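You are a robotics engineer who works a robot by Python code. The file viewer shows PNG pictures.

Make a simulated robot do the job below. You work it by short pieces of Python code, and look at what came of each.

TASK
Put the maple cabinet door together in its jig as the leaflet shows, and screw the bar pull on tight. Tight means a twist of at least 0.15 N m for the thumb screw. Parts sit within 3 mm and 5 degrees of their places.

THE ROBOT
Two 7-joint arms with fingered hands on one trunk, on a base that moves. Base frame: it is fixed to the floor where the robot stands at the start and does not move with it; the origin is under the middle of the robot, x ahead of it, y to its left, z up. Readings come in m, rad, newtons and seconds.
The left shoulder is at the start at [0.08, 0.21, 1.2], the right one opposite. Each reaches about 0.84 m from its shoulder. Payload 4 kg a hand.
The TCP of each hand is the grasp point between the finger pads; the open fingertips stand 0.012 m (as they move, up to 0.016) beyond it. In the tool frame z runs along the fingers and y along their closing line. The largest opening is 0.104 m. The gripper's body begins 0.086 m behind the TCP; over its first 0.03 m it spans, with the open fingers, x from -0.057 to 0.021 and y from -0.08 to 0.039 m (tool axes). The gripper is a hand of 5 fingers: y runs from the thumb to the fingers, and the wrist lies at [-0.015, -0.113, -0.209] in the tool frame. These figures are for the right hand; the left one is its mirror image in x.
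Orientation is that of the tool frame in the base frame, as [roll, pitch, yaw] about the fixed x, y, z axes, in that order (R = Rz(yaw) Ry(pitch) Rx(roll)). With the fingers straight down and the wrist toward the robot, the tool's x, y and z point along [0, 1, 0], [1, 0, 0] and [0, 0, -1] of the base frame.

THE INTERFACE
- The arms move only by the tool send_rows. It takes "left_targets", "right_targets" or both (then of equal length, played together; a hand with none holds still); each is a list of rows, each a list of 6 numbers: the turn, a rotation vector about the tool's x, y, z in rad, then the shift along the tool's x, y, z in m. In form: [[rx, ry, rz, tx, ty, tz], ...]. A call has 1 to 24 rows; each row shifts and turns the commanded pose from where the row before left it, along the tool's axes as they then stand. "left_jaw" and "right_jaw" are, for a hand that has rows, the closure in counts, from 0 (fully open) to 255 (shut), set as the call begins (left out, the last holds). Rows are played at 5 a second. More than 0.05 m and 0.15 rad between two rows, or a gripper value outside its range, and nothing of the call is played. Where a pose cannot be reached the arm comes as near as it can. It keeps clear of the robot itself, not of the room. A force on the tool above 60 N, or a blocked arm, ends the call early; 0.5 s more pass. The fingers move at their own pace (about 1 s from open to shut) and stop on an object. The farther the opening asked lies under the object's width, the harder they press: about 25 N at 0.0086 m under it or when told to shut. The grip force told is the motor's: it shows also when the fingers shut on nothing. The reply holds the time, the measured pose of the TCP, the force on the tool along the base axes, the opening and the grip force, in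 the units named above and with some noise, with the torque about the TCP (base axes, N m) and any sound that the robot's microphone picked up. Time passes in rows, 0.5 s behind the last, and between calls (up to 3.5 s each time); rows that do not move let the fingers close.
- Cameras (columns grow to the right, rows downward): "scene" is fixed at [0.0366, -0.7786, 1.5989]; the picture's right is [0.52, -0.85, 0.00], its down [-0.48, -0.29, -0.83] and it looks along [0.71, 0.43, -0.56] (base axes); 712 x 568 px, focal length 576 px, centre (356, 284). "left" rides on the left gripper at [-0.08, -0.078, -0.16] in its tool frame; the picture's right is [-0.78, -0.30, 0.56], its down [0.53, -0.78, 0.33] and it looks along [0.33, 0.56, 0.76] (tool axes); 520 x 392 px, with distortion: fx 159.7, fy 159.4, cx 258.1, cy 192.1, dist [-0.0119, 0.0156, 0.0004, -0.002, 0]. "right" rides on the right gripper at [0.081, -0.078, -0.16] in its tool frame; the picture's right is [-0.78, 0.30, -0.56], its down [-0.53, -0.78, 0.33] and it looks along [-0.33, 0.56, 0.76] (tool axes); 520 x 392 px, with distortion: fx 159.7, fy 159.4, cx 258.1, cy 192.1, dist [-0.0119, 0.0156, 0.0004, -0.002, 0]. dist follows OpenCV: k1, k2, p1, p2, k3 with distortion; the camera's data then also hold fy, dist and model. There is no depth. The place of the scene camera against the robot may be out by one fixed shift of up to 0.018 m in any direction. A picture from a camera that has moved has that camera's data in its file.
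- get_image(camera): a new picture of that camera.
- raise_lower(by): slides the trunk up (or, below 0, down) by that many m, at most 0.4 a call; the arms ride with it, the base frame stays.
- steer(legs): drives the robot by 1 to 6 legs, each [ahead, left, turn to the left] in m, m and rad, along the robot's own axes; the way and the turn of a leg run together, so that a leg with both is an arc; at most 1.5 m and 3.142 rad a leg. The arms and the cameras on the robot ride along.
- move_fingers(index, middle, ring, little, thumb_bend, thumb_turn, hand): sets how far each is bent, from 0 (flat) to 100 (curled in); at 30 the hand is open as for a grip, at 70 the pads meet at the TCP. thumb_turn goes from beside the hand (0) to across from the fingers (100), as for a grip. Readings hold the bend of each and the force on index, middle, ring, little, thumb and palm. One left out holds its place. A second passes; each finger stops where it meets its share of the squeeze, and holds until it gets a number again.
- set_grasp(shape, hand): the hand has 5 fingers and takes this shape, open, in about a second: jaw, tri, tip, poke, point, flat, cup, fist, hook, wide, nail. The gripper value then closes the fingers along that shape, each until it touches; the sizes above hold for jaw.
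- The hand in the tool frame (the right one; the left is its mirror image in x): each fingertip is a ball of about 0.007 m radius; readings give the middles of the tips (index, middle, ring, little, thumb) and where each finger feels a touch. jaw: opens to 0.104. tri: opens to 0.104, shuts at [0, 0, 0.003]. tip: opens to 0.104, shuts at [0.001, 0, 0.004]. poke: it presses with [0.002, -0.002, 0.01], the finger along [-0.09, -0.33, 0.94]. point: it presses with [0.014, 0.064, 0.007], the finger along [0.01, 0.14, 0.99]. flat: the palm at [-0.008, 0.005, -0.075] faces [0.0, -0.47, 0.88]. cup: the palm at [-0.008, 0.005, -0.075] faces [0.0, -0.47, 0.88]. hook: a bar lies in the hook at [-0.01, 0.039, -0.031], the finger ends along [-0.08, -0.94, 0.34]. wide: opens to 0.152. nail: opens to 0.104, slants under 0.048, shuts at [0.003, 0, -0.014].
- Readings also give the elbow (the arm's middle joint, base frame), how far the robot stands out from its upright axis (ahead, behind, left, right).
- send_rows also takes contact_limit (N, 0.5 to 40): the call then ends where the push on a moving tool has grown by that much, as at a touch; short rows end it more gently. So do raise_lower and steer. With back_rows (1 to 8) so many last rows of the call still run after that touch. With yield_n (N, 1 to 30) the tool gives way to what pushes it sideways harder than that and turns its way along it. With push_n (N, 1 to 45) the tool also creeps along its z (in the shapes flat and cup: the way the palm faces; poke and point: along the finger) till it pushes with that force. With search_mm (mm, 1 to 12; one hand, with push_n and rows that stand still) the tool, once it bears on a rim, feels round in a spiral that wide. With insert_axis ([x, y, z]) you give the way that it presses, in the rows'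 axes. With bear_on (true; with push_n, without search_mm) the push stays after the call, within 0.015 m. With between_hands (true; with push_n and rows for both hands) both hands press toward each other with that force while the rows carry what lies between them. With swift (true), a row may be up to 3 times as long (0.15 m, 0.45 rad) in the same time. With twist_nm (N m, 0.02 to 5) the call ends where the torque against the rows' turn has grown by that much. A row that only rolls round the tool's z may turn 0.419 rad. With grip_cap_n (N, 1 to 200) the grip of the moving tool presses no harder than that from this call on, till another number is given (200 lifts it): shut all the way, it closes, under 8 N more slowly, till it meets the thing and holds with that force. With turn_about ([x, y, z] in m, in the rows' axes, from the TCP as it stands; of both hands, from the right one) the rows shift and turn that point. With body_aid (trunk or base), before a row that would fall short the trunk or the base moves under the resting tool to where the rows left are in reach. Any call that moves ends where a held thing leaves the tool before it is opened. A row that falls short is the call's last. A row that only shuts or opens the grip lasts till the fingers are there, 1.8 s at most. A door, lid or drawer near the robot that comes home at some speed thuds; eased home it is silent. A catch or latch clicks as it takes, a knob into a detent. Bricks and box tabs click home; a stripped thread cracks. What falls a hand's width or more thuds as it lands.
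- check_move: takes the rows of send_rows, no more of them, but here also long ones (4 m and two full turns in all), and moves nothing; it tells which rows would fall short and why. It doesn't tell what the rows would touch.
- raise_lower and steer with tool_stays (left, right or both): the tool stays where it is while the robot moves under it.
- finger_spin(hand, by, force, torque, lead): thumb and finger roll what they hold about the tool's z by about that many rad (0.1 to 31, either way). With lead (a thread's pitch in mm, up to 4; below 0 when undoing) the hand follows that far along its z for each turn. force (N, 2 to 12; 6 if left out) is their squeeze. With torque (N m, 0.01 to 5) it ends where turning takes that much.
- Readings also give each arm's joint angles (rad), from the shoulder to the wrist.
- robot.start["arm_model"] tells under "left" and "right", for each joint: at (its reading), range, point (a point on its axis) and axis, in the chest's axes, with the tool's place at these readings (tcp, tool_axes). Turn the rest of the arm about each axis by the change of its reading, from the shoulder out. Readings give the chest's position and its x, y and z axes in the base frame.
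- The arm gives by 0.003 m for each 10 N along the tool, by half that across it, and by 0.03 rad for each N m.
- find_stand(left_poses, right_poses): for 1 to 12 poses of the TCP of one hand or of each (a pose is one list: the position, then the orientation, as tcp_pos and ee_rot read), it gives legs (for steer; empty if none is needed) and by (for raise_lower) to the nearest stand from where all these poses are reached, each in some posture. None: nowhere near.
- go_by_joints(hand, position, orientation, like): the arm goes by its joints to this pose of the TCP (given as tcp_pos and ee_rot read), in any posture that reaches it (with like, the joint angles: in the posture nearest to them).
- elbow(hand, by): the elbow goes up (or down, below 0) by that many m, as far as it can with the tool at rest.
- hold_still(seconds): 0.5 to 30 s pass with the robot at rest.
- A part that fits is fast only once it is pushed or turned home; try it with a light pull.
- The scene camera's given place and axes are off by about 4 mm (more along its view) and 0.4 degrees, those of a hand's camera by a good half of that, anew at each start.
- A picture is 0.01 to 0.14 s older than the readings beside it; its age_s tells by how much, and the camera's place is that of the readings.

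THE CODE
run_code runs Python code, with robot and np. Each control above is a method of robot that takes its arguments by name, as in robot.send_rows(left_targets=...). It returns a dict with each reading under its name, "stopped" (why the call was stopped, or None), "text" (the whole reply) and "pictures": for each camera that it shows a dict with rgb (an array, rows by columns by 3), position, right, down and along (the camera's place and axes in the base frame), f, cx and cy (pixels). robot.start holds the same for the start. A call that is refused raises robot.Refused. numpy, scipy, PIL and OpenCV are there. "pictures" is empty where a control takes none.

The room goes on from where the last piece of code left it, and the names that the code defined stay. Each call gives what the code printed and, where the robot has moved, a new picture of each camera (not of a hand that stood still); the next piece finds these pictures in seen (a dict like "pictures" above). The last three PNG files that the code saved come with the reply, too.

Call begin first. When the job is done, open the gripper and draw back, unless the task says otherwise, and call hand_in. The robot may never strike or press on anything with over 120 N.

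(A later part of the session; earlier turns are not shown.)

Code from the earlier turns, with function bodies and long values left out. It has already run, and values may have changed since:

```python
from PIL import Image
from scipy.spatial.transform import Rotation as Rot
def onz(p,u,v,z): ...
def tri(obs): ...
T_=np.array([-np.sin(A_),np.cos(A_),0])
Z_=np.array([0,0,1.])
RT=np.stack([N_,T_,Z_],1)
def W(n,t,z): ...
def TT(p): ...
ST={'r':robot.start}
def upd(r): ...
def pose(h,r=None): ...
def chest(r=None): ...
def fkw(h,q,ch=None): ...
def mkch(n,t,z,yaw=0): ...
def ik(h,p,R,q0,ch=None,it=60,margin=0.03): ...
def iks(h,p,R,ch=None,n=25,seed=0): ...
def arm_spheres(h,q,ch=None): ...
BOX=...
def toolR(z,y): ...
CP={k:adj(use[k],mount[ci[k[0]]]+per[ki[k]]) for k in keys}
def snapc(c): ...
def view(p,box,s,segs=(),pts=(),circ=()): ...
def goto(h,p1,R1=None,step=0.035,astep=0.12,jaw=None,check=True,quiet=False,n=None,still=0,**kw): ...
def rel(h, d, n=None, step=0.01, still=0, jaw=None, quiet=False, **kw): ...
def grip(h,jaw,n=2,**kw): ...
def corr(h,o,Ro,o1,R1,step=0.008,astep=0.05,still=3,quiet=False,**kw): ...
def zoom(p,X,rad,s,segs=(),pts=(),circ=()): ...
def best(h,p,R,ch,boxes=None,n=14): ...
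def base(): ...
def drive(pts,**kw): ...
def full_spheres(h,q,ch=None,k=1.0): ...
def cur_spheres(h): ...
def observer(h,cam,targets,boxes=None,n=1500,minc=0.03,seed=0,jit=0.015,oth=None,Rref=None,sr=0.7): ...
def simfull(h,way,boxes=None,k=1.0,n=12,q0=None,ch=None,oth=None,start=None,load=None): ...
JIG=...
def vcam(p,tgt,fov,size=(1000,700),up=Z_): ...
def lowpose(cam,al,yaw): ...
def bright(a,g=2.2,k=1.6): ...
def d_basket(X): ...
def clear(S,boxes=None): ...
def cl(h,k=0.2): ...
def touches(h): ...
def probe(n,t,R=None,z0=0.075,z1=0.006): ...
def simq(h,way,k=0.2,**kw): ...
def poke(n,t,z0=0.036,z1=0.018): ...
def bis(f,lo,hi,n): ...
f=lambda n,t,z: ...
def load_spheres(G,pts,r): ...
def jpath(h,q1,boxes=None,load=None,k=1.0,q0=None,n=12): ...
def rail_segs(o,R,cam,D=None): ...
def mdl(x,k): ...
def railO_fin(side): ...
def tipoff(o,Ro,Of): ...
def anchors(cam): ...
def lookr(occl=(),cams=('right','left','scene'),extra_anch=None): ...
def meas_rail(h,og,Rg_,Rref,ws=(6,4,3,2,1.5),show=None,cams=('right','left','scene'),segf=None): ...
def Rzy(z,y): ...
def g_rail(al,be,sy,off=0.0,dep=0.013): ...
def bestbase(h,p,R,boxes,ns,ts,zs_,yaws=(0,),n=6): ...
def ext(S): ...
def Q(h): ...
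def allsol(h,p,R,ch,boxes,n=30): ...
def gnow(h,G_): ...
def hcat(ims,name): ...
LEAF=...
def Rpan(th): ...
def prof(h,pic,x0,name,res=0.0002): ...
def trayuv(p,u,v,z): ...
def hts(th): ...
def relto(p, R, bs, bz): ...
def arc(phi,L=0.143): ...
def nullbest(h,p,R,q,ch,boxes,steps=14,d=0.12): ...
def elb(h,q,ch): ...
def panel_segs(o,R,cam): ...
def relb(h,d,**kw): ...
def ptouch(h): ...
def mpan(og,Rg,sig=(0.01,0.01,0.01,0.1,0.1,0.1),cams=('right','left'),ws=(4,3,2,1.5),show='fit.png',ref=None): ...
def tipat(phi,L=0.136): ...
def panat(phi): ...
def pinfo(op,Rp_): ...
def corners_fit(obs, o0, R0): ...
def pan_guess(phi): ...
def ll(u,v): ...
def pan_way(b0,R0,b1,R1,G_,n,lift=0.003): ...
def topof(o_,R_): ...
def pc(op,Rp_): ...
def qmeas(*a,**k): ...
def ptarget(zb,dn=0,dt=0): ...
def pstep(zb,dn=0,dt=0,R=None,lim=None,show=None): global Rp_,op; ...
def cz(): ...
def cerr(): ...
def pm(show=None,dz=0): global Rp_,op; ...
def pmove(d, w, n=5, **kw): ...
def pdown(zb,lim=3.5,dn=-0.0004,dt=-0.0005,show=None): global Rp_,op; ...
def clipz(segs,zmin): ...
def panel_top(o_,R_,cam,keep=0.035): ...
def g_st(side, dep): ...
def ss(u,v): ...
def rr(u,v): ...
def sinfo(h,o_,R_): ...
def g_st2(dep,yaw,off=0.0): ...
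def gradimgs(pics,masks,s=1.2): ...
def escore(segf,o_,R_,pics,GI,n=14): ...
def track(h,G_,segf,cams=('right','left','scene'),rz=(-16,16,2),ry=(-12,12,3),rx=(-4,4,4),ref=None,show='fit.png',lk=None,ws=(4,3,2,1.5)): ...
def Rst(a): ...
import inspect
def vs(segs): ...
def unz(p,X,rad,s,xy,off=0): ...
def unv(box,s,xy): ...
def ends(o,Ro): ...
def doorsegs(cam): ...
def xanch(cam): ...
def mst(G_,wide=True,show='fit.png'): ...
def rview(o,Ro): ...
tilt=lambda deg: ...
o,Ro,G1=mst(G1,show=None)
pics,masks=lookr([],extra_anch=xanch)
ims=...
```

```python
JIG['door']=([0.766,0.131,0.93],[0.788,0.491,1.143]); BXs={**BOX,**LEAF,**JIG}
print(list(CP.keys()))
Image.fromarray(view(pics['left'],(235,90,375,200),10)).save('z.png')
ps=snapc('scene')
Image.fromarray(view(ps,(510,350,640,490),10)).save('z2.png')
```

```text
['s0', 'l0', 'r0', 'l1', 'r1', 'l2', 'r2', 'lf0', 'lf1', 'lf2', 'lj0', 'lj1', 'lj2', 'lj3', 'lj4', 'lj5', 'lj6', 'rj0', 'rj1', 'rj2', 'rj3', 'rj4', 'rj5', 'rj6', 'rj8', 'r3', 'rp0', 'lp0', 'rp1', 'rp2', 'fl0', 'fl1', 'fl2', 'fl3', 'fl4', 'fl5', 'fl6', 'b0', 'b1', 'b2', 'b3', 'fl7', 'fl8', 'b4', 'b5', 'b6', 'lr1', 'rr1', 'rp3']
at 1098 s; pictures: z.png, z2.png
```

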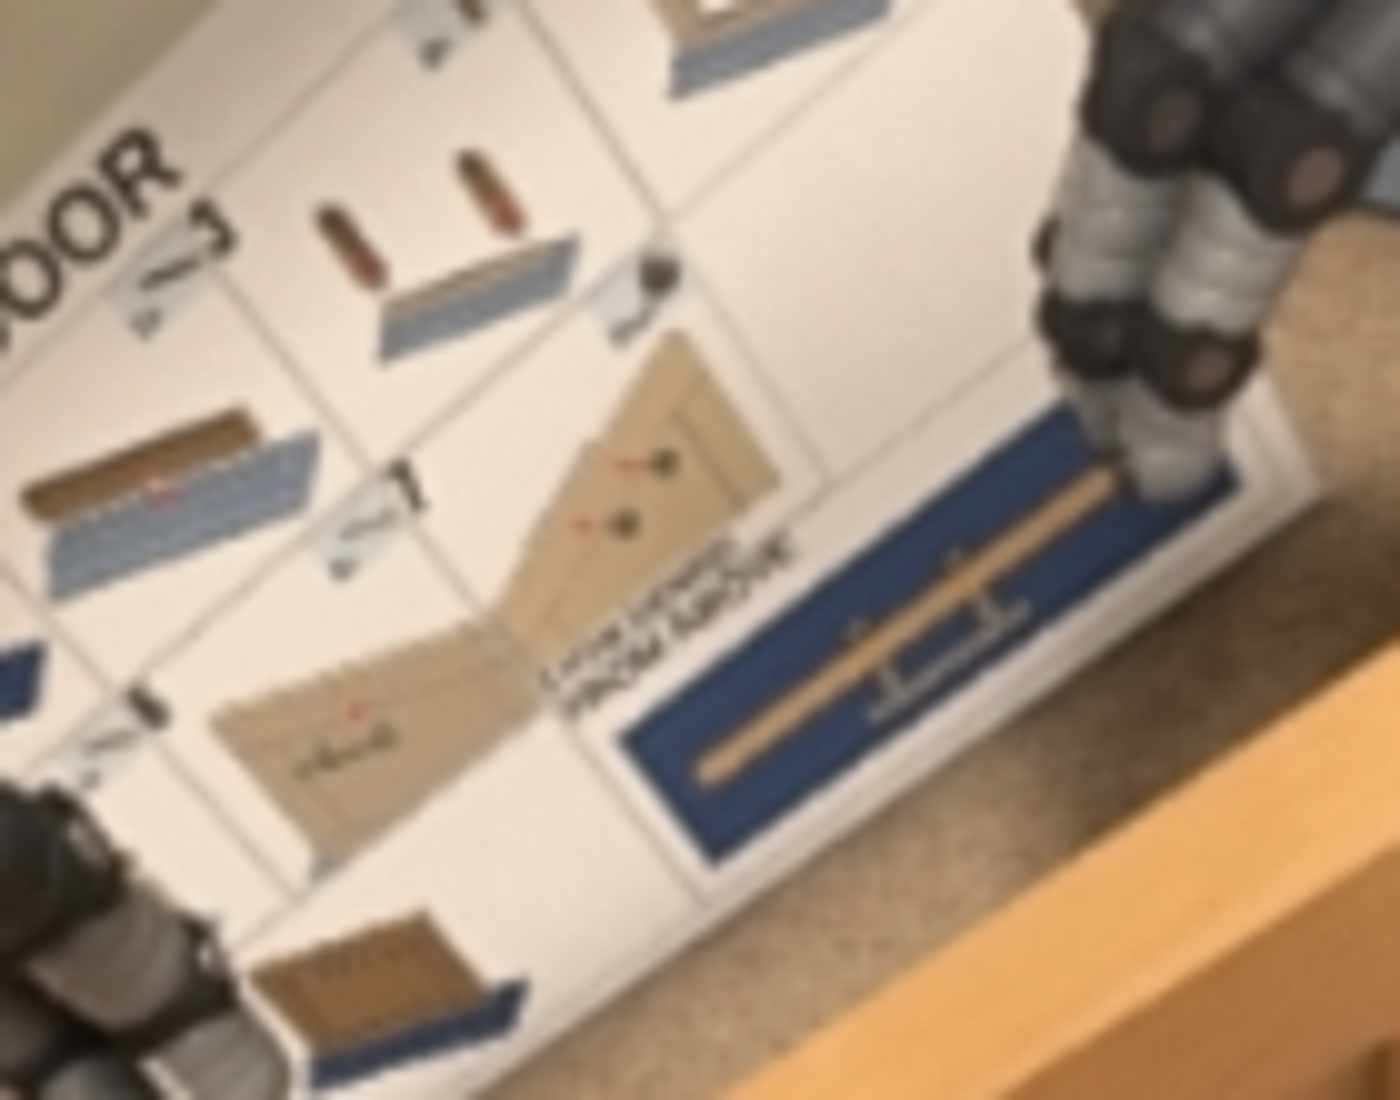

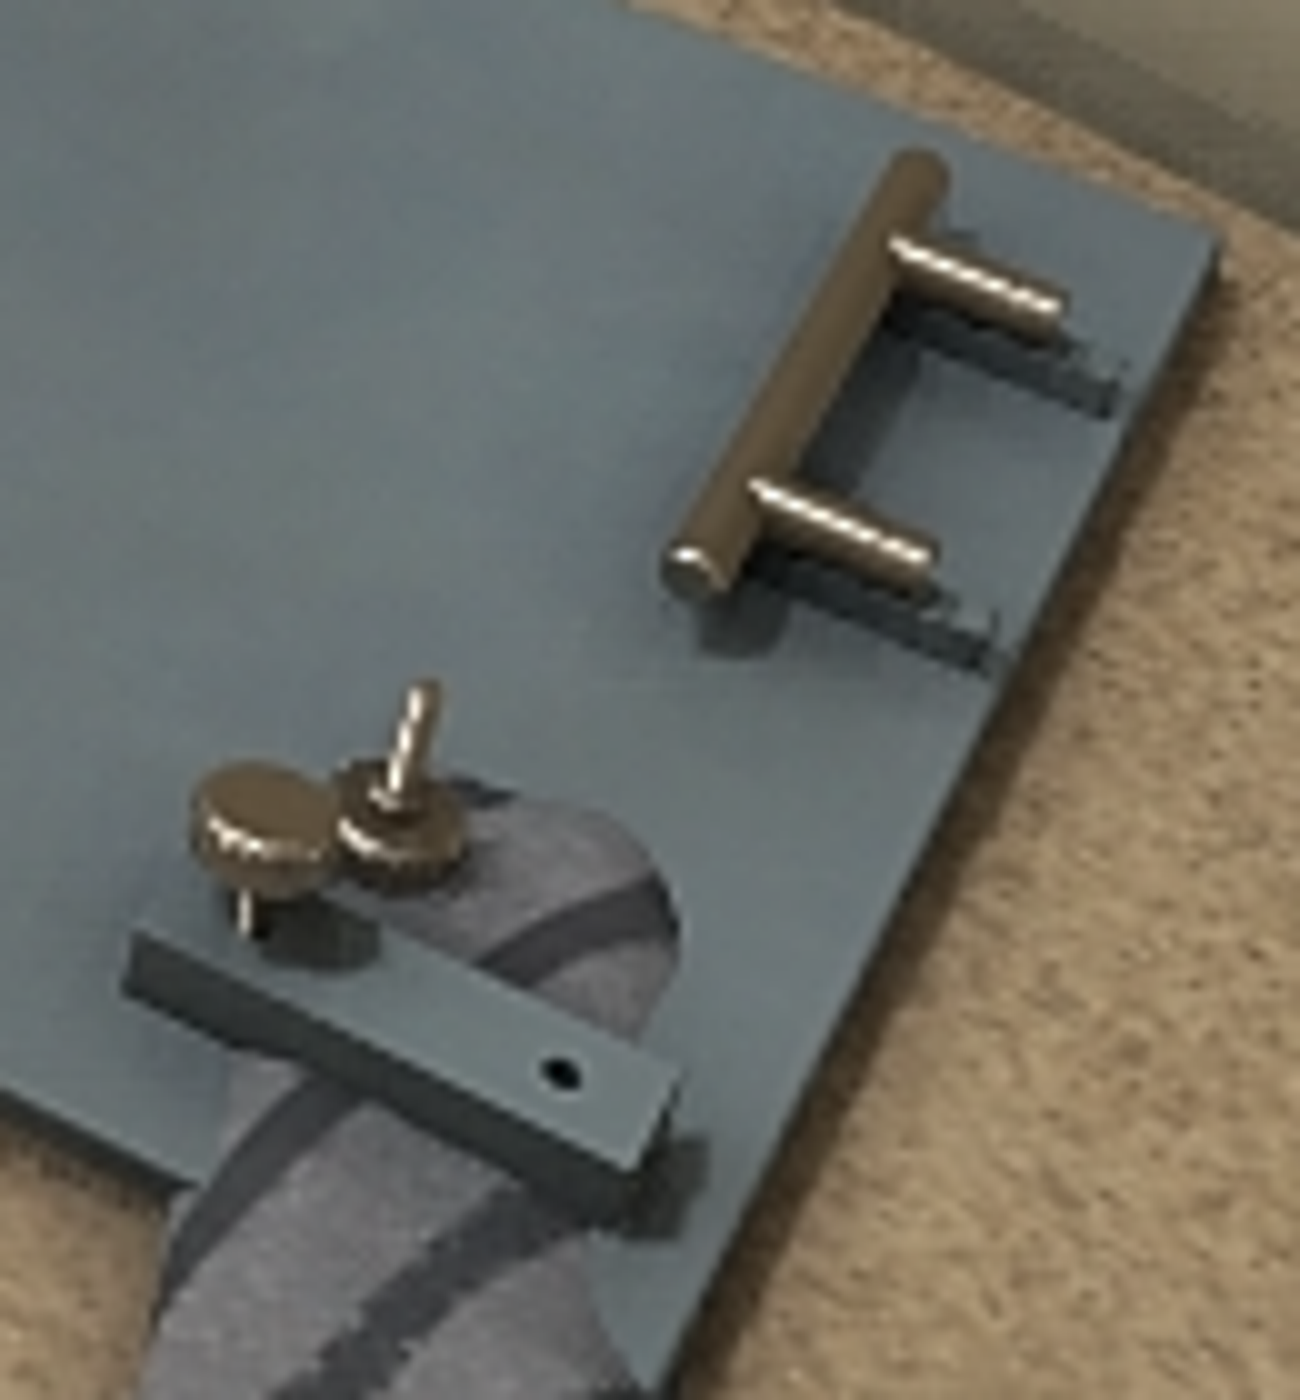

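```python
print(ST['r'].keys())
print([ (k,ST['r'][k]) for k in ST['r'] if 'stands' in k or 'out' in k])
print('shoulders',TT(fkw('left',Q('left'))[2][1]),TT(fkw('right',Q('right'))[2][1]), 'base',base(),'chest',TT(chest()[0]))
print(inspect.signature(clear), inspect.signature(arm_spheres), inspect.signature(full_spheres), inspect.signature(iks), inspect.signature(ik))
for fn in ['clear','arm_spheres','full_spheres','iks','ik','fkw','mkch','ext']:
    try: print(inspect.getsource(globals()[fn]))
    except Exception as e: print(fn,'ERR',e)
```

```text
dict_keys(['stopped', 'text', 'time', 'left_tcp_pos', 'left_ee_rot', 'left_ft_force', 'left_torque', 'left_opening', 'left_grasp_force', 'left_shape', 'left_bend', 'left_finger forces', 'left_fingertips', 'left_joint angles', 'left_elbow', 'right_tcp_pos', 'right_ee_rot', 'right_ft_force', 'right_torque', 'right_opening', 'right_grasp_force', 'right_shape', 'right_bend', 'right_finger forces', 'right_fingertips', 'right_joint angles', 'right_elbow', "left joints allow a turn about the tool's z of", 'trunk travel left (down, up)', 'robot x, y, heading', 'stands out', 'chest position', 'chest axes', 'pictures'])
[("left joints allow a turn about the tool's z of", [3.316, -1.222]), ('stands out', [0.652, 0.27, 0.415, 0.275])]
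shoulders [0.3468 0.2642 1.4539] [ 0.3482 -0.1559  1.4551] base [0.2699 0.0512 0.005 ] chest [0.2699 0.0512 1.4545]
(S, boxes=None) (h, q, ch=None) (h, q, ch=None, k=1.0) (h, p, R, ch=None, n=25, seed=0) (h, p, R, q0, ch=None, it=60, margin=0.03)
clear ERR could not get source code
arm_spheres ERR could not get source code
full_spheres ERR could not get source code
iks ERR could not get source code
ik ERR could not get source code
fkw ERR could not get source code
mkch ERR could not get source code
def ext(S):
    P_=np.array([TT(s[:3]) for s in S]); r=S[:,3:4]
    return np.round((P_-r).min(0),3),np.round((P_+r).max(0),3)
at 1098 s; pictures: none, as the robot has not moved
```

```python
import time
def Rback(phi): # tool z=-n ; y = +t turned by phi toward down
    a=np.radians(phi); return toolR([-1,0,0],[0,np.cos(a),-np.sin(a)])
t0=time.time(); out=[]
BXr={k:v for k,v in BXs.items() if k not in('door','lrail','rrail')}
for bn in (0.36,0.44):
  for bt in (-0.1,0.05,0.2):
    for yw in (0.3,0.7,1.1):
      for bz in (1.3,1.45):
        ch=mkch(bn,bt,bz,yw)
        sh=TT(fkw('right',Q('right'),ch)[2][1])
        for phi in (-30,0,30,60,90):
            R=Rback(phi); p=W(0.83,0.349,1.1165); w=TT(p+R@np.array([-0.015,-0.113,-0.209]))
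            if np.linalg.norm(w-sh)>0.595: continue
            b=best('right',p,R,ch,BXs,n=5)
            if b is not None: out.append((round(min(b[1],b[2][0]*15),2),bn,bt,yw,bz,phi,b[1],b[2],np.round(b[0],2),b[3]))
print(time.time()-t0)
out.sort(key=lambda a:-a[0])
for r_ in out[:25]: print(r_)
```

```text
7.024425268173218
(-0.33, 0.36, 0.2, 1.1, 1.45, 90, 0.11, (-0.022, 'brL'), array([ 0.4 ,  1.37,  2.21,  0.82, -1.96, -1.9 , -0.09]), array([0.8 , 0.38, 1.4 ]))
(-0.33, 0.44, 0.2, 0.7, 1.3, 90, 0.1, (-0.022, 'brL'), array([-0.2 ,  1.88,  2.45,  1.17, -2.22, -1.91,  0.1 ]), array([0.8 , 0.32, 1.41]))
(-0.42, 0.36, 0.2, 0.7, 1.45, 90, 0.03, (-0.028, 'brL'), array([ 0.14,  1.31,  2.53,  0.31, -2.15, -1.94,  0.33]), array([0.8 , 0.26, 1.39]))
(-0.49, 0.36, 0.05, 0.7, 1.3, 30, 0.22, (-0.033, 'leaf2'), array([ 0.28,  1.31, -1.42,  0.27,  2.55, -1.79,  0.13]), array([0.82, 0.04, 1.22]))
(-0.49, 0.36, 0.05, 1.1, 1.3, 30, 0.18, (-0.033, 'leaf2'), array([ 1.01,  1.  , -0.9 ,  0.87,  1.99, -1.83,  0.41]), array([0.83, 0.03, 1.13]))
(-0.49, 0.36, 0.05, 1.1, 1.45, 30, 0.2, (-0.033, 'leaf2'), array([ 0.81,  0.95, -0.93,  0.33,  1.9 , -1.81, -0.09]), array([0.81, 0.08, 1.27]))
(-0.49, 0.36, 0.2, 0.7, 1.3, 30, 0.08, (-0.033, 'leaf2'), array([ 0.66,  1.64, -2.49,  0.86,  0.29,  1.69,  2.9 ]), array([0.85, 0.09, 1.34]))
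(-0.49, 0.36, 0.2, 0.7, 1.45, 30, 0.11, (-0.033, 'leaf2'), array([ 0.56,  0.97, -1.09,  0.31,  1.98, -1.9 , -0.17]), array([0.8 , 0.11, 1.27]))
(-0.49, 0.36, 0.2, 1.1, 1.3, 30, 0.07, (-0.033, 'leaf2'), array([ 1.55,  1.21, -1.55,  1.13, -0.69,  1.8 , -2.93]), array([0.82, 0.04, 1.19]))
(-0.49, 0.36, 0.2, 1.1, 1.45, 30, 0.07, (-0.033, 'leaf2'), array([-1.77, -1.05,  1.35,  0.72, -0.7 ,  1.76,  2.94]), array([0.83, 0.09, 1.31]))
(-0.49, 0.44, -0.1, 1.1, 1.3, 30, 0.48, (-0.033, 'leaf2'), array([ 0.63,  1.08, -0.94,  0.72,  2.05, -1.53,  0.44]), array([ 0.9 , -0.02,  1.15]))
(-0.49, 0.44, 0.05, 0.7, 1.3, 30, 0.37, (-0.033, 'leaf2'), array([ 0.52,  1.21, -1.45,  0.88,  2.49, -1.46,  0.33]), array([ 0.91, -0.03,  1.19]))
(-0.49, 0.44, 0.05, 0.7, 1.45, 30, 0.1, (-0.033, 'leaf2'), array([ 0.19,  1.18, -2.42,  0.35,  0.34,  1.54,  2.91]), array([0.89, 0.07, 1.35]))
(-0.49, 0.44, 0.05, 1.1, 1.3, 30, 0.33, (-0.033, 'leaf2'), array([ 1.14,  0.84, -1.03,  1.27,  1.99, -1.67,  0.58]), array([ 0.88, -0.  ,  1.09]))
(-0.49, 0.44, 0.05, 1.1, 1.45, 30, 0.34, (-0.033, 'leaf2'), array([ 1.03,  0.69, -1.02,  0.89,  1.82, -1.67,  0.16]), array([0.84, 0.02, 1.21]))
(-0.49, 0.44, 0.2, 0.3, 1.3, 30, 0.16, (-0.033, 'leaf2'), array([ 0.28,  1.15, -1.28,  0.84, -0.81,  1.71, -2.84]), array([0.85, 0.01, 1.17]))
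(-0.49, 0.44, 0.2, 0.3, 1.45, 30, 0.23, (-0.033, 'leaf2'), array([ 0.01,  1.04, -1.53,  0.27,  2.48, -1.76, -0.17]), array([0.83, 0.08, 1.3 ]))
(-0.49, 0.44, 0.2, 0.7, 1.3, 30, 0.27, (-0.033, 'leaf2'), array([ 1.02,  1.06, -1.42,  1.29, -0.83,  1.62, -2.73]), array([ 0.87, -0.01,  1.15]))
(-0.49, 0.44, 0.2, 0.7, 1.45, 30, 0.23, (-0.033, 'leaf2'), array([ 0.84,  0.71, -1.13,  0.91,  1.85, -1.78,  0.1 ]), array([0.82, 0.05, 1.22]))
(-0.49, 0.44, 0.2, 1.1, 1.3, 30, 0.13, (-0.033, 'leaf2'), array([ 1.73,  1.17, -1.67,  1.51, -0.7 ,  1.61, -2.84]), array([ 0.87, -0.01,  1.19]))
(-0.49, 0.44, 0.2, 1.1, 1.45, 30, 0.04, (-0.033, 'leaf2'), array([-1.58, -1.11,  1.07,  1.15, -0.59,  1.48,  2.96]), array([0.9 , 0.04, 1.33]))
(-0.64, 0.36, 0.05, 1.1, 1.3, 60, 0.33, (-0.043, 'brL'), array([ 1.  ,  1.49, -1.83,  0.83, -0.49,  1.68, -2.55]), array([0.88, 0.04, 1.28]))
(-0.64, 0.36, 0.05, 1.1, 1.45, 60, 0.15, (-0.043, 'brL'), array([ 0.78,  1.  , -0.9 ,  0.42,  1.62, -1.85,  0.4 ]), array([0.82, 0.09, 1.28]))
(-0.64, 0.36, 0.2, 0.7, 1.3, 60, 0.03, (-0.043, 'brL'), array([ 0.71,  1.59, -2.07,  0.85,  2.83, -1.73,  0.41]), array([0.85, 0.07, 1.32]))
(-0.64, 0.36, 0.2, 0.7, 1.45, 60, 0.15, (-0.043, 'brL'), array([ 0.55,  1.24, -2.11,  0.46,  2.71, -1.73,  0.18]), array([0.84, 0.12, 1.36]))
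at 1098 s; pictures: none, as the robot has not moved
```

```python
segs=[(W(0.985,0.03,0.862),W(1.125,0.03,1.135)),(W(0.985,0.455,0.862),W(1.125,0.455,1.135)),(W(1.125,0.03,1.135),W(1.125,0.455,1.135)),
      (W(1.195,0.29,1.224),W(1.0,0.29,1.395)),(W(1.195,0.29,1.224),W(1.195,0.29,1.395)),(W(0.97,-0.48,1.395),W(0.97,0.47,1.395)),(W(1.195,-0.365,1.224),W(1.0,-0.365,1.395))]
a=view(ps,(230,0,660,300),2.5,segs=segs); b=view(pics['right'],(200,0,420,392),2.5,segs=segs); c=view(pics['left'],(60,0,380,230),2.5,segs=segs)
hcat([a,b],'z.png'); Image.fromarray(c).save('z2.png')
print(np.round(arm_spheres('right',Q('right'))[:,3],3))
```

```text
[0.055 0.055 0.055 0.055 0.065 0.05  0.05  0.05  0.05  0.05  0.05  0.056 0.042 0.04  0.038 0.024 0.024 0.022 0.026 0.015]
at 1098 s; pictures: z.png, z2.png
```

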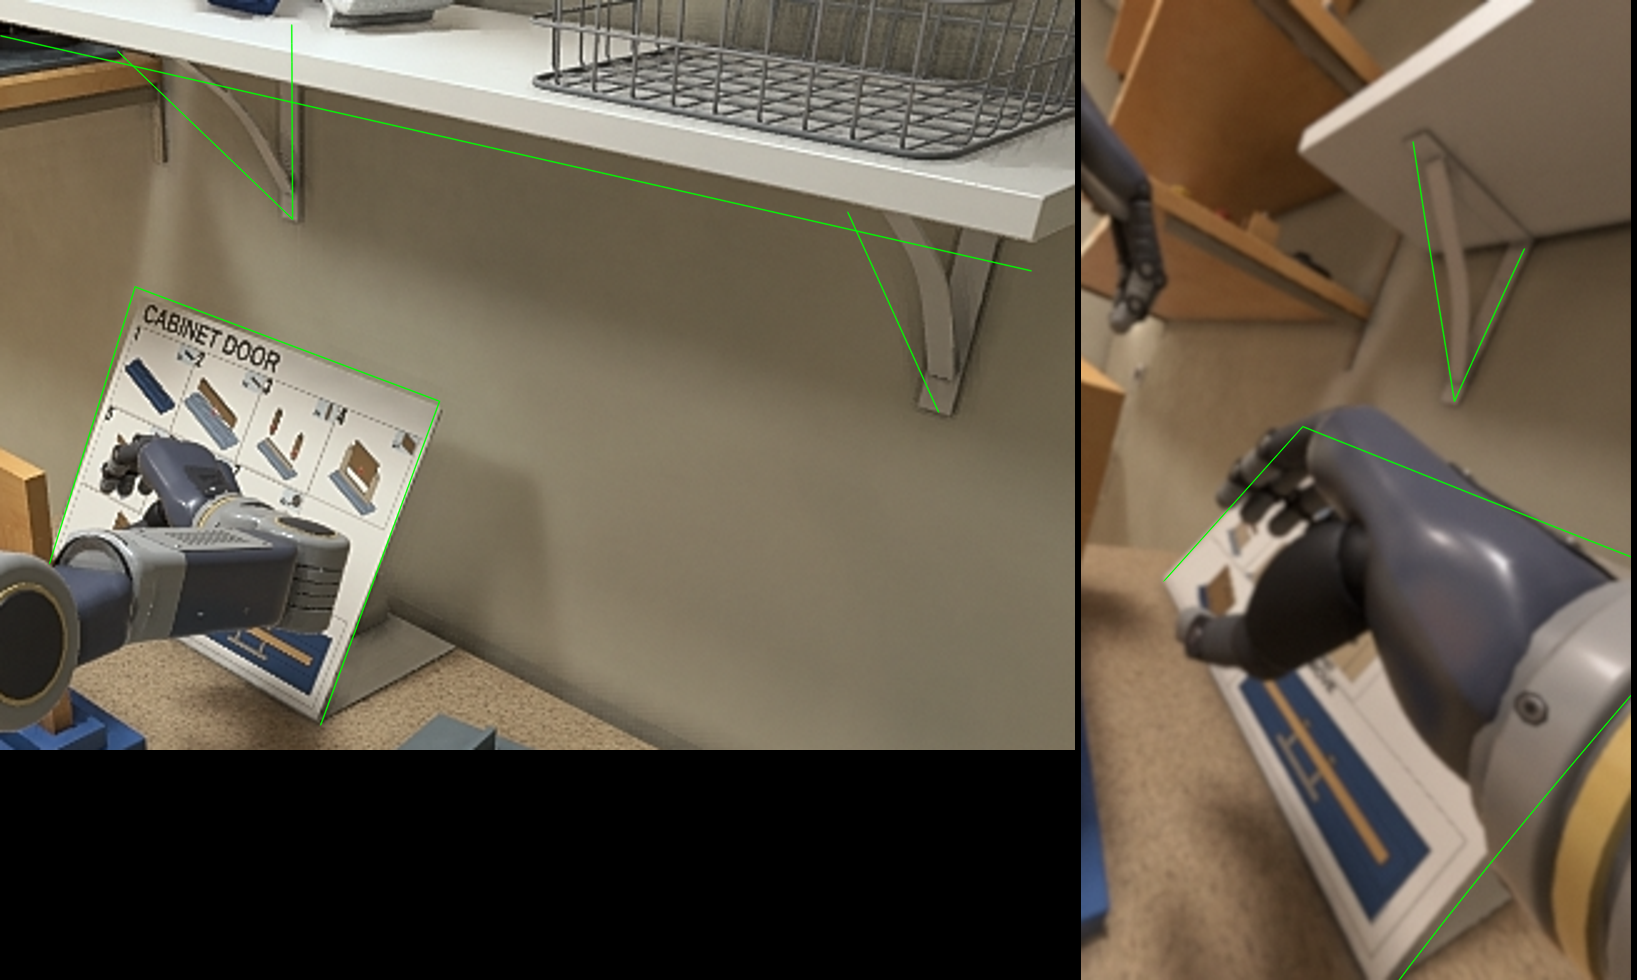

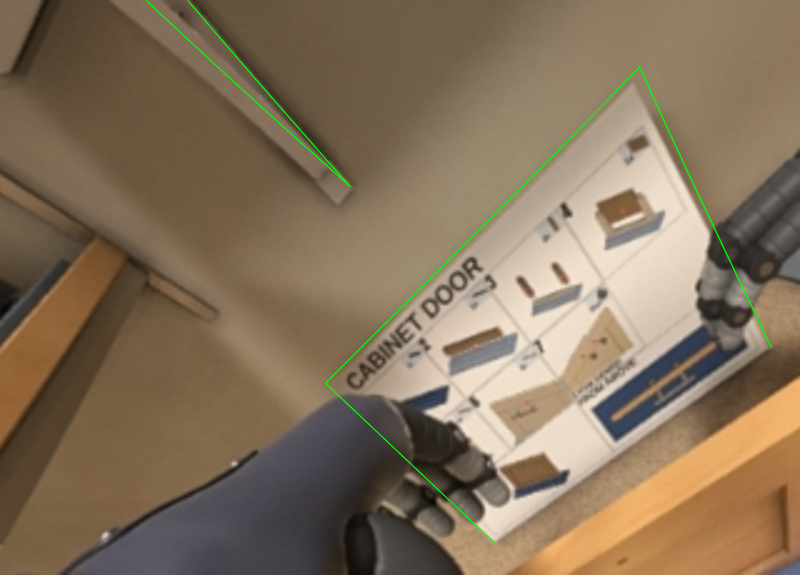

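```python
LEAF={}
K=14
for i in range(K):
    f0,f1=i/K,(i+1)/K
    LEAF['leaf%d'%i]=([0.985+0.14*f0,0.03,0.86],[1.19,0.455,0.862+0.273*f1])
for i in range(6):
    f0,f1=i/6,(i+1)/6
    LEAF['brL%d'%i]=([1.195-0.195*f1+0.01,0.275,1.224+0.171*f0],[1.2,0.315,1.4])
    LEAF['brR%d'%i]=([1.195-0.195*f1+0.01,-0.385,1.224+0.171*f0],[1.2,-0.345,1.4])
BXs={**BOX,**LEAF,**JIG}
def Rfront(th): # left hand: tool z tilted th deg from straight down toward +n; y toward +n/up
    a=np.radians(th); return toolR([np.sin(a),0,-np.cos(a)],[np.cos(a),0,np.sin(a)])
t0=time.time(); out=[]
for bn in (0.36,0.40,0.44):
  for bt in (-0.1,0.0,0.1):
    for yw in (0.5,0.8,1.1,1.3):
      for bz in (1.2,1.3,1.4):
        ch=mkch(bn,bt,bz,yw)
        sh=TT(fkw('right',Q('right'),ch)[2][1])
        for phi in (0,15,30,45):
            R=Rback(phi); p=W(0.83,0.349,1.1165); w=TT(p+R@np.array([-0.015,-0.113,-0.209]))
            if np.linalg.norm(w-sh)>0.59: continue
            b=best('right',p,R,ch,BXs,n=5)
            if b is not None: out.append((round(min(b[1],b[2][0]*15),2),bn,bt,yw,bz,phi,b[1],b[2],np.round(b[0],2),b[3]))
print(time.time()-t0)
out.sort(key=lambda a:-a[0])
for r_ in out[:25]:
    ch=mkch(r_[1],r_[2],r_[4],r_[3])
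    bl=[best('left',W(0.734,0.311,1.1165),Rfront(th),ch,{**BOX,**LEAF},n=6) for th in (0,30,60,90)]
    print(r_[:8],r_[9],[None if b is None else b[1] for b in bl])
```

```text
28.351146936416626
(0.49, 0.44, 0.1, 1.1, 1.2, 45, 0.49, (0.035, 'leaf13')) [ 0.94 -0.03  1.17] [None, None, 0.32, 0.48]
(0.48, 0.44, 0.1, 0.8, 1.3, 45, 0.48, (0.035, 'leaf13')) [ 0.92 -0.02  1.19] [None, None, 0.36, 0.8]
(0.47, 0.44, 0.0, 0.8, 1.3, 45, 0.47, (0.035, 'leaf13')) [ 0.92 -0.02  1.2 ] [None, 0.25, 0.47, 0.88]
(0.47, 0.44, 0.0, 1.1, 1.3, 45, 0.47, (0.035, 'leaf13')) [ 0.95 -0.03  1.22] [0.03, 0.25, 0.67, 0.84]
(0.46, 0.44, 0.0, 1.1, 1.2, 45, 0.46, (0.035, 'leaf13')) [ 0.95 -0.02  1.12] [0.05, 0.05, 0.42, 0.52]
(0.45, 0.44, 0.0, 0.8, 1.2, 45, 0.45, (0.035, 'leaf13')) [ 0.93 -0.02  1.16] [None, 0.2, 0.28, 0.58]
(0.45, 0.44, 0.0, 1.1, 1.4, 45, 0.45, (0.035, 'leaf13')) [ 0.93 -0.01  1.27] [0.06, 0.37, 0.94, 0.82]
(0.44, 0.4, 0.0, 1.1, 1.2, 45, 0.44, (0.035, 'leaf13')) [ 0.92 -0.02  1.17] [0.04, 0.05, 0.48, 0.58]
(0.44, 0.44, 0.0, 1.3, 1.3, 45, 0.44, (0.035, 'leaf13')) [ 0.95 -0.03  1.23] [0.04, 0.32, 0.83, 0.75]
(0.44, 0.44, 0.1, 0.8, 1.2, 45, 0.44, (0.035, 'leaf13')) [ 0.94 -0.02  1.14] [None, None, 0.14, 0.49]
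(0.43, 0.4, 0.0, 1.1, 1.4, 45, 0.43, (0.035, 'leaf13')) [0.89 0.01 1.28] [0.07, 0.33, 1.04, 0.83]
(0.43, 0.4, 0.0, 1.3, 1.2, 45, 0.43, (0.035, 'leaf13')) [ 0.92 -0.02  1.18] [0.06, 0.07, 0.6, 0.84]
(0.43, 0.44, -0.1, 1.1, 1.2, 45, 0.43, (0.035, 'leaf13')) [ 0.93 -0.02  1.13] [0.07, 0.35, 0.76, 0.99]
(0.43, 0.44, -0.1, 1.3, 1.3, 45, 0.43, (0.035, 'leaf13')) [ 0.95 -0.02  1.23] [0.16, 0.6, 1.09, 0.83]
(0.42, 0.4, 0.1, 0.8, 1.4, 45, 0.42, (0.035, 'leaf13')) [0.88 0.02 1.28] [None, None, 0.76, 0.94]
(0.41, 0.4, -0.1, 1.3, 1.2, 45, 0.41, (0.035, 'leaf13')) [ 0.91 -0.01  1.17] [0.12, 0.32, 0.34, 0.14]
(0.4, 0.4, 0.1, 0.8, 1.2, 45, 0.4, (0.035, 'leaf13')) [ 0.9  -0.01  1.19] [None, None, 0.26, 0.6]
(0.4, 0.44, -0.1, 1.1, 1.3, 45, 0.4, (0.035, 'leaf13')) [ 0.9  -0.01  1.17] [0.08, 0.42, 0.92, 0.89]
(0.4, 0.44, -0.1, 1.3, 1.2, 45, 0.4, (0.035, 'leaf13')) [ 0.94 -0.01  1.11] [0.08, 0.26, 0.33, 0.14]
(0.39, 0.44, -0.1, 1.3, 1.4, 45, 0.39, (0.035, 'leaf13')) [0.88 0.01 1.21] [0.23, 0.67, 1.14, 0.55]
(0.38, 0.4, -0.1, 1.3, 1.3, 45, 0.38, (0.036, 'leaf13')) [ 0.9  -0.01  1.23] [0.19, 0.58, 1.16, 0.14]
(0.38, 0.44, 0.1, 1.1, 1.3, 45, 0.38, (0.035, 'leaf13')) [ 0.91 -0.01  1.15] [None, None, 0.53, 0.75]
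(0.37, 0.4, -0.1, 1.1, 1.2, 45, 0.37, (0.035, 'leaf13')) [ 0.9  -0.01  1.19] [0.09, 0.33, 0.79, 0.36]
(0.37, 0.4, -0.1, 1.3, 1.4, 45, 0.37, (0.035, 'leaf13')) [0.87 0.02 1.28] [0.25, 0.63, 1.06, 0.33]
(0.37, 0.44, -0.1, 1.1, 1.4, 45, 0.37, (0.036, 'leaf13')) [0.9  0.01 1.28] [0.11, 0.62, 1.11, 0.67]
at 1098 s; pictures: none, as the robot has not moved
```

```python
pL,RL=pose('left'); pR,RR=pose('right')
simfull('left',[(W(0.76,0.30,1.21),RL),(W(0.62,0.22,1.19),RL)],BXs)
simfull('right',[(W(0.84,0.0,1.12),RR),(W(0.76,-0.06,1.14),RR)],BXs)
goto('left',W(0.76,0.30,1.21),RL,quiet=True); goto('left',W(0.62,0.22,1.19),RL)
goto('right',W(0.84,0.0,1.12),RR,quiet=True); goto('right',W(0.76,-0.06,1.14),RR)
print(ext(cur_spheres('right')),ext(cur_spheres('left')))
r=drive([(0.30,-0.33)])
```

```text
sim [ 0.94  0.65 -0.91  1.96  0.51 -1.59  0.21] clear (0.048, 'door') other 0.123 err 0.0001 jm 0.42
  sim [ 1.21 -0.15 -1.27  2.46 -0.09 -1.71 -0.11] clear (0.048, 'door') other 0.133 err 0.0002 jm 0.11
  sim [ 0.29  0.71 -0.33  0.67  1.71 -1.42 -1.43] clear (0.052, 'rrail') other 0.138 err 0.0002 jm 0.43
  sim [ 0.55  0.46 -0.34  1.11  1.62 -1.6  -1.26] clear (0.106, 'door') other 0.246 err 0.0001 jm 0.41
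left T [0.6181 0.2196 1.1906] z [ 0.052 -0.021 -0.998] y [ 0.996 -0.069  0.054] F [-0.4 -0.1 -0.3] M [0.   0.   0.02] op 0.0493 gf 0.0 | stop: None
right T [ 0.7588 -0.0588  1.1385] z [-0.035  0.759 -0.65 ] y [0.396 0.607 0.689] F [ 0.5 -0.2 -0.9] M [-0.01  0.03 -0.02] op 0.0513 gf 0.0 | stop: None
(array([ 0.309, -0.343,  1.087]), array([ 0.831, -0.006,  1.455])) (array([0.241, 0.118, 1.095]), array([0.689, 0.309, 1.45 ]))
base [ 0.2989 -0.3313 -0.006 ] z 1.4541 None
   left [ 0.6497 -0.1645  1.1907] clear (0.313, 'wshelf') elbow [ 0.34 -0.17  1.16]
   right [ 0.7914 -0.4427  1.1399] clear (0.153, 'rwall') elbow [ 0.47 -0.6   1.17]
at 1107 s; pictures: scene, right, left
```

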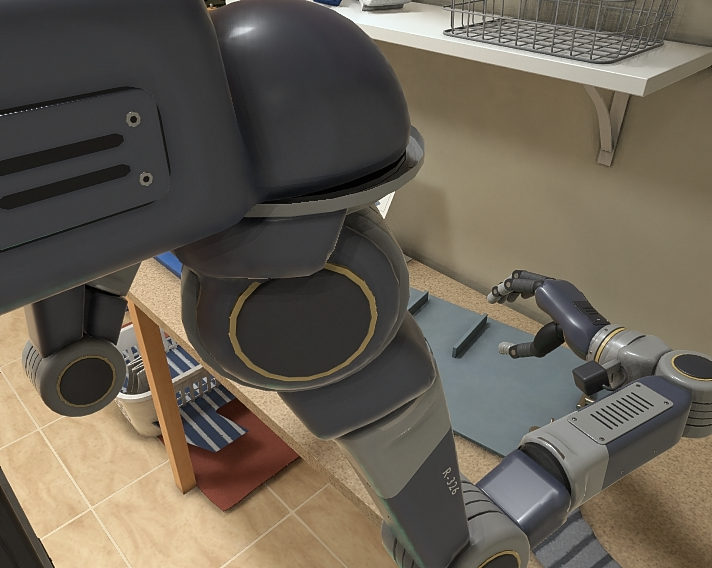

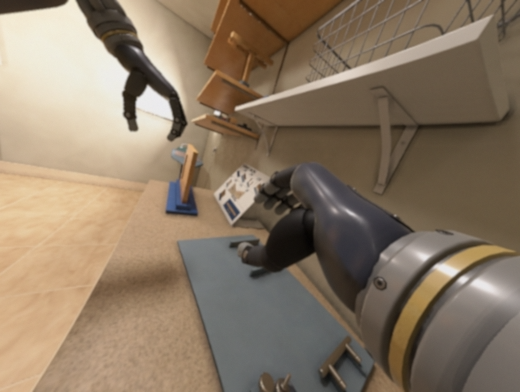

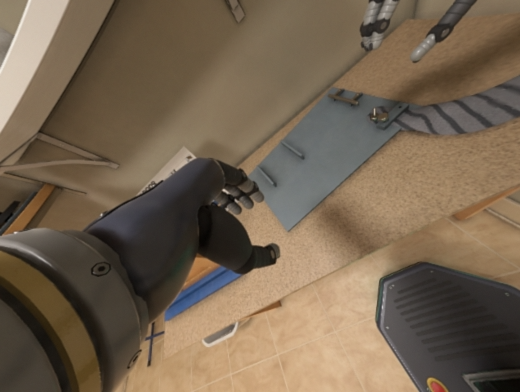

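```python
goto('left',W(0.73,-0.12,1.2),pose('left')[1],quiet=True)
r=upd(robot.raise_lower(by=-0.15,tool_stays='right')); print(r['stopped'],chest()[0],TT(pose('right')[0]),TT(pose('left')[0]),np.round(Q('right'),2))
CP['ps_a']=ps
pr=snapc('right'); pl=snapc('left')
# rough triangulation from the scene picture and the present hand pictures
hcat([zoom(pr,W(0.87,-0.49,0.91),40,9),zoom(pl,W(0.87,-0.49,0.91),30,12)],'z.png')
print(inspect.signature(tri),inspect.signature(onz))
print(TT(onz(ps,unv((510,350),10,(265,810)),0.92)),TT(onz(ps,unv((510,350),10,(400,830)),0.90)),TT(onz(ps,unv((510,350),10,(560,1075)),0.893)))
```

```text
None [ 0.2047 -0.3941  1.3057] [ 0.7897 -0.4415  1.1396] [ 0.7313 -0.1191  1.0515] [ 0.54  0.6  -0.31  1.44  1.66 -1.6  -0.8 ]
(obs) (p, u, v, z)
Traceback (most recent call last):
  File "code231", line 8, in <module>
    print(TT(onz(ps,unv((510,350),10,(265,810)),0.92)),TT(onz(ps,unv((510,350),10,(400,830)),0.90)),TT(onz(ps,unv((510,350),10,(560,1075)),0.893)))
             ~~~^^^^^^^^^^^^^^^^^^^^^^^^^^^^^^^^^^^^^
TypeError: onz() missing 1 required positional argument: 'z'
at 1111 s; pictures: scene, left, z.png
```

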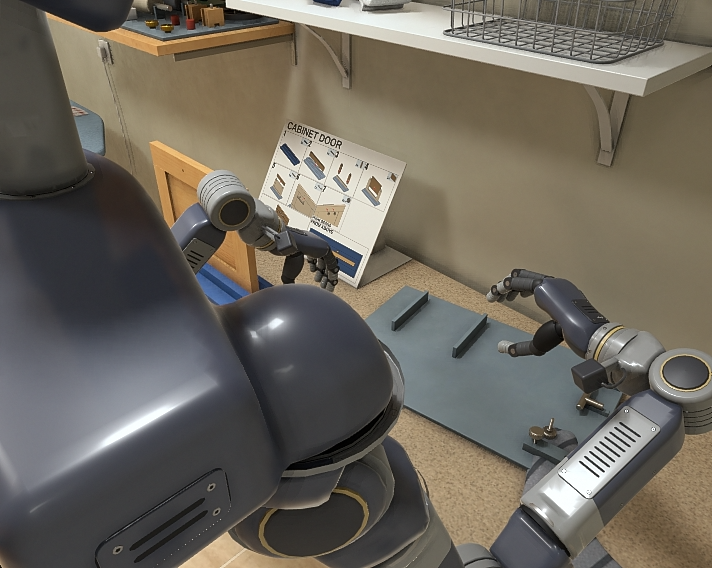

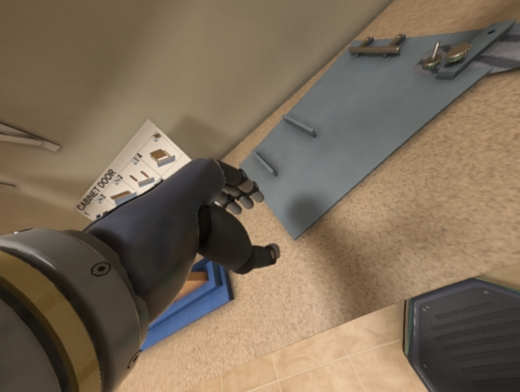

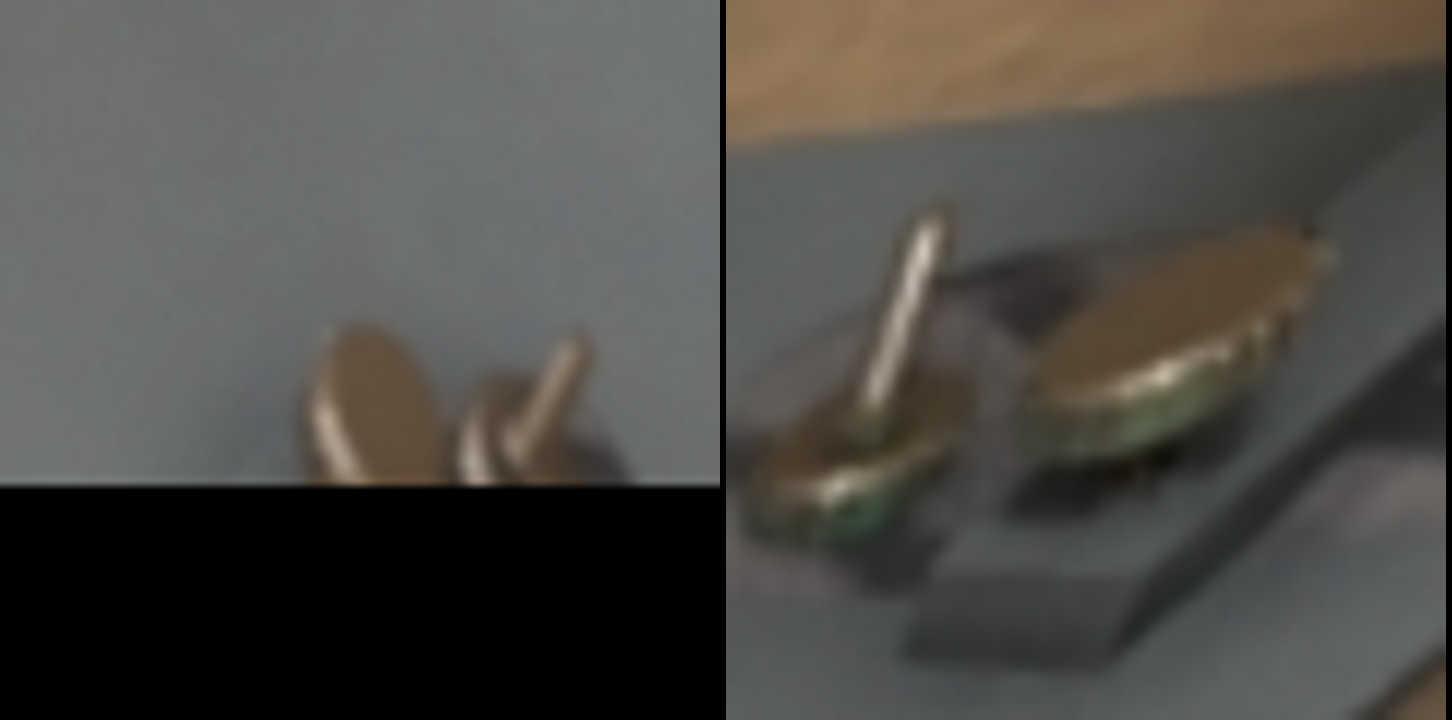

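```python
A=tri([(ps,*unv((510,350),10,(265,805))),(pl,*unz(pl,W(0.87,-0.49,0.91),30,12,(1180,322),726))]) 
print(A)
```

```text
(array([ 0.7106, -0.7011,  0.9125]), array([0.0007, 0.0007]))
at 1111 s; pictures: none, as the robot has not moved
```

```python
zl=lambda xy: unz(pl,W(0.87,-0.49,0.91),30,12,xy,726); zs_=lambda xy: unv((510,350),10,xy)
for nm,a,b in (('head1 top',(265,805),(1180,322)),('tip2',(428,688),(938,212)),('collar2',(392,795),(873,420))):
    X,e=tri([(ps,*zs_(a)),(pl,*zl(b))]); print(nm,TT(X),e)
for nm,a in (('hole2',(560,1075)),('hole1',(255,930)),('c1',(132,930)),('c2',(632,1170)),('c3',(680,1075))): print(nm,TT(onz(ps,*zs_(a),0.885)))
for nm,a in (('bar near',(695,570)),('bar far',(920,170)),('post1',(925,570)),('post2',(1055,318))): print(nm,TT(onz(ps,*zs_(a),0.886)))
PARTS={'screws':([0.84,-0.575,0.86],[0.905,-0.47,0.925]),'pull':([0.98,-0.57,0.86],[1.125,-0.48,0.895]),'tray':([0.76,-0.6,0.86],[1.15,-0.02,0.872]),'batt':([0.93,-0.3,0.86],[1.1,-0.05,0.893])}
BXp={**BXs,**PARTS}
tg=[W(0.86,-0.49,0.91),W(0.89,-0.49,0.91),W(0.86,-0.55,0.885)]
for cam in (W(0.79,-0.52,0.965),W(0.88,-0.57,0.975)):
    try:
        ob=observer('right',cam,tg,BXp,n=1200,minc=0.025); print([np.round(TT(ob[0]),3),np.round(RT.T@ob[1],2)[:,1:].T,ob[2:]])
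    except Exception as e: print('ERR',e)
```

```text
head1 top [ 0.867  -0.4948  0.9125] [0.0007 0.0007]
tip2 [ 0.9045 -0.5011  0.9171] [0.0004 0.0004]
collar2 [ 0.9041 -0.5001  0.8907] [0.0005 0.0005]
hole2 [ 0.8783 -0.5462  0.885 ]
hole1 [ 0.869  -0.4978  0.885 ]
c1 [ 0.8548 -0.4842  0.885 ]
c2 [ 0.87  -0.563  0.885]
c3 [ 0.8919 -0.5591  0.885 ]
bar near [ 0.9913 -0.5077  0.886 ]
bar far [ 1.1148 -0.4863  0.886 ]
post1 [ 1.0199 -0.5349  0.886 ]
post2 [ 1.0953 -0.5218  0.886 ]
[array([ 0.98 , -0.568,  0.951]), array([[ 0.6 ,  0.8 ,  0.05],
       [ 0.68, -0.48, -0.56]]), (array([ 0.4103,  0.4641, -0.5243,  1.2523,  0.2764, -0.521 , -1.1909]),)]
no observer pose 0
ERR 'NoneType' object is not subscriptable
at 1111 s; pictures: none, as the robot has not moved
```

```python
ob=observer('right',W(0.79,-0.51,0.975),tg,BXp,n=1500,minc=0.03); print(np.round(TT(ob[0]),3),np.round(RT.T@ob[1],2)[:,1:].T,ob[2:])
pr_,Rr_=ob[0],ob[1]
q,rows=simfull('right',[(pr_+[0,0,0.08],Rr_),(pr_,Rr_)],BXp)
```

```text
[ 0.98  -0.558  0.961] [[ 0.6   0.8   0.05]
 [ 0.68 -0.48 -0.56]] (array([ 0.3948,  0.4709, -0.5342,  1.2802,  0.2272, -0.5513, -1.1283]),)
  sim [ 0.45  0.58 -0.61  1.44  0.24 -0.78 -1.03] clear (0.111, 'screws') other 0.261 err 0.0000 jm 0.43
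  sim [ 0.45  0.49 -0.63  1.28  0.22 -0.54 -1.07] clear (0.042, 'screws') other 0.316 err 0.0001 jm 1.14
at 1111 s; pictures: none, as the robot has not moved
```

```python
goto('right',pr_+[0,0,0.08],Rr_,quiet=True); goto('right',pr_,Rr_,step=0.02,still=2)
c1=snapc('right'); CP['sc1']=c1
Image.fromarray(zoom(c1,W(0.875,-0.505,0.9),80,8)).save('z.png')
```

```text
right T [ 0.9787 -0.5563  0.9603] z [ 0.676 -0.475 -0.563] y [0.604 0.795 0.055] F [-0.3 -1.   0.3] M [ 0.01 -0.01  0.  ] op 0.0513 gf 0.0 | stop: None
  > right_mean force (n t z) [ 0.34 -0.07 -0.73]
at 1116 s; pictures: scene, right, z.png
```

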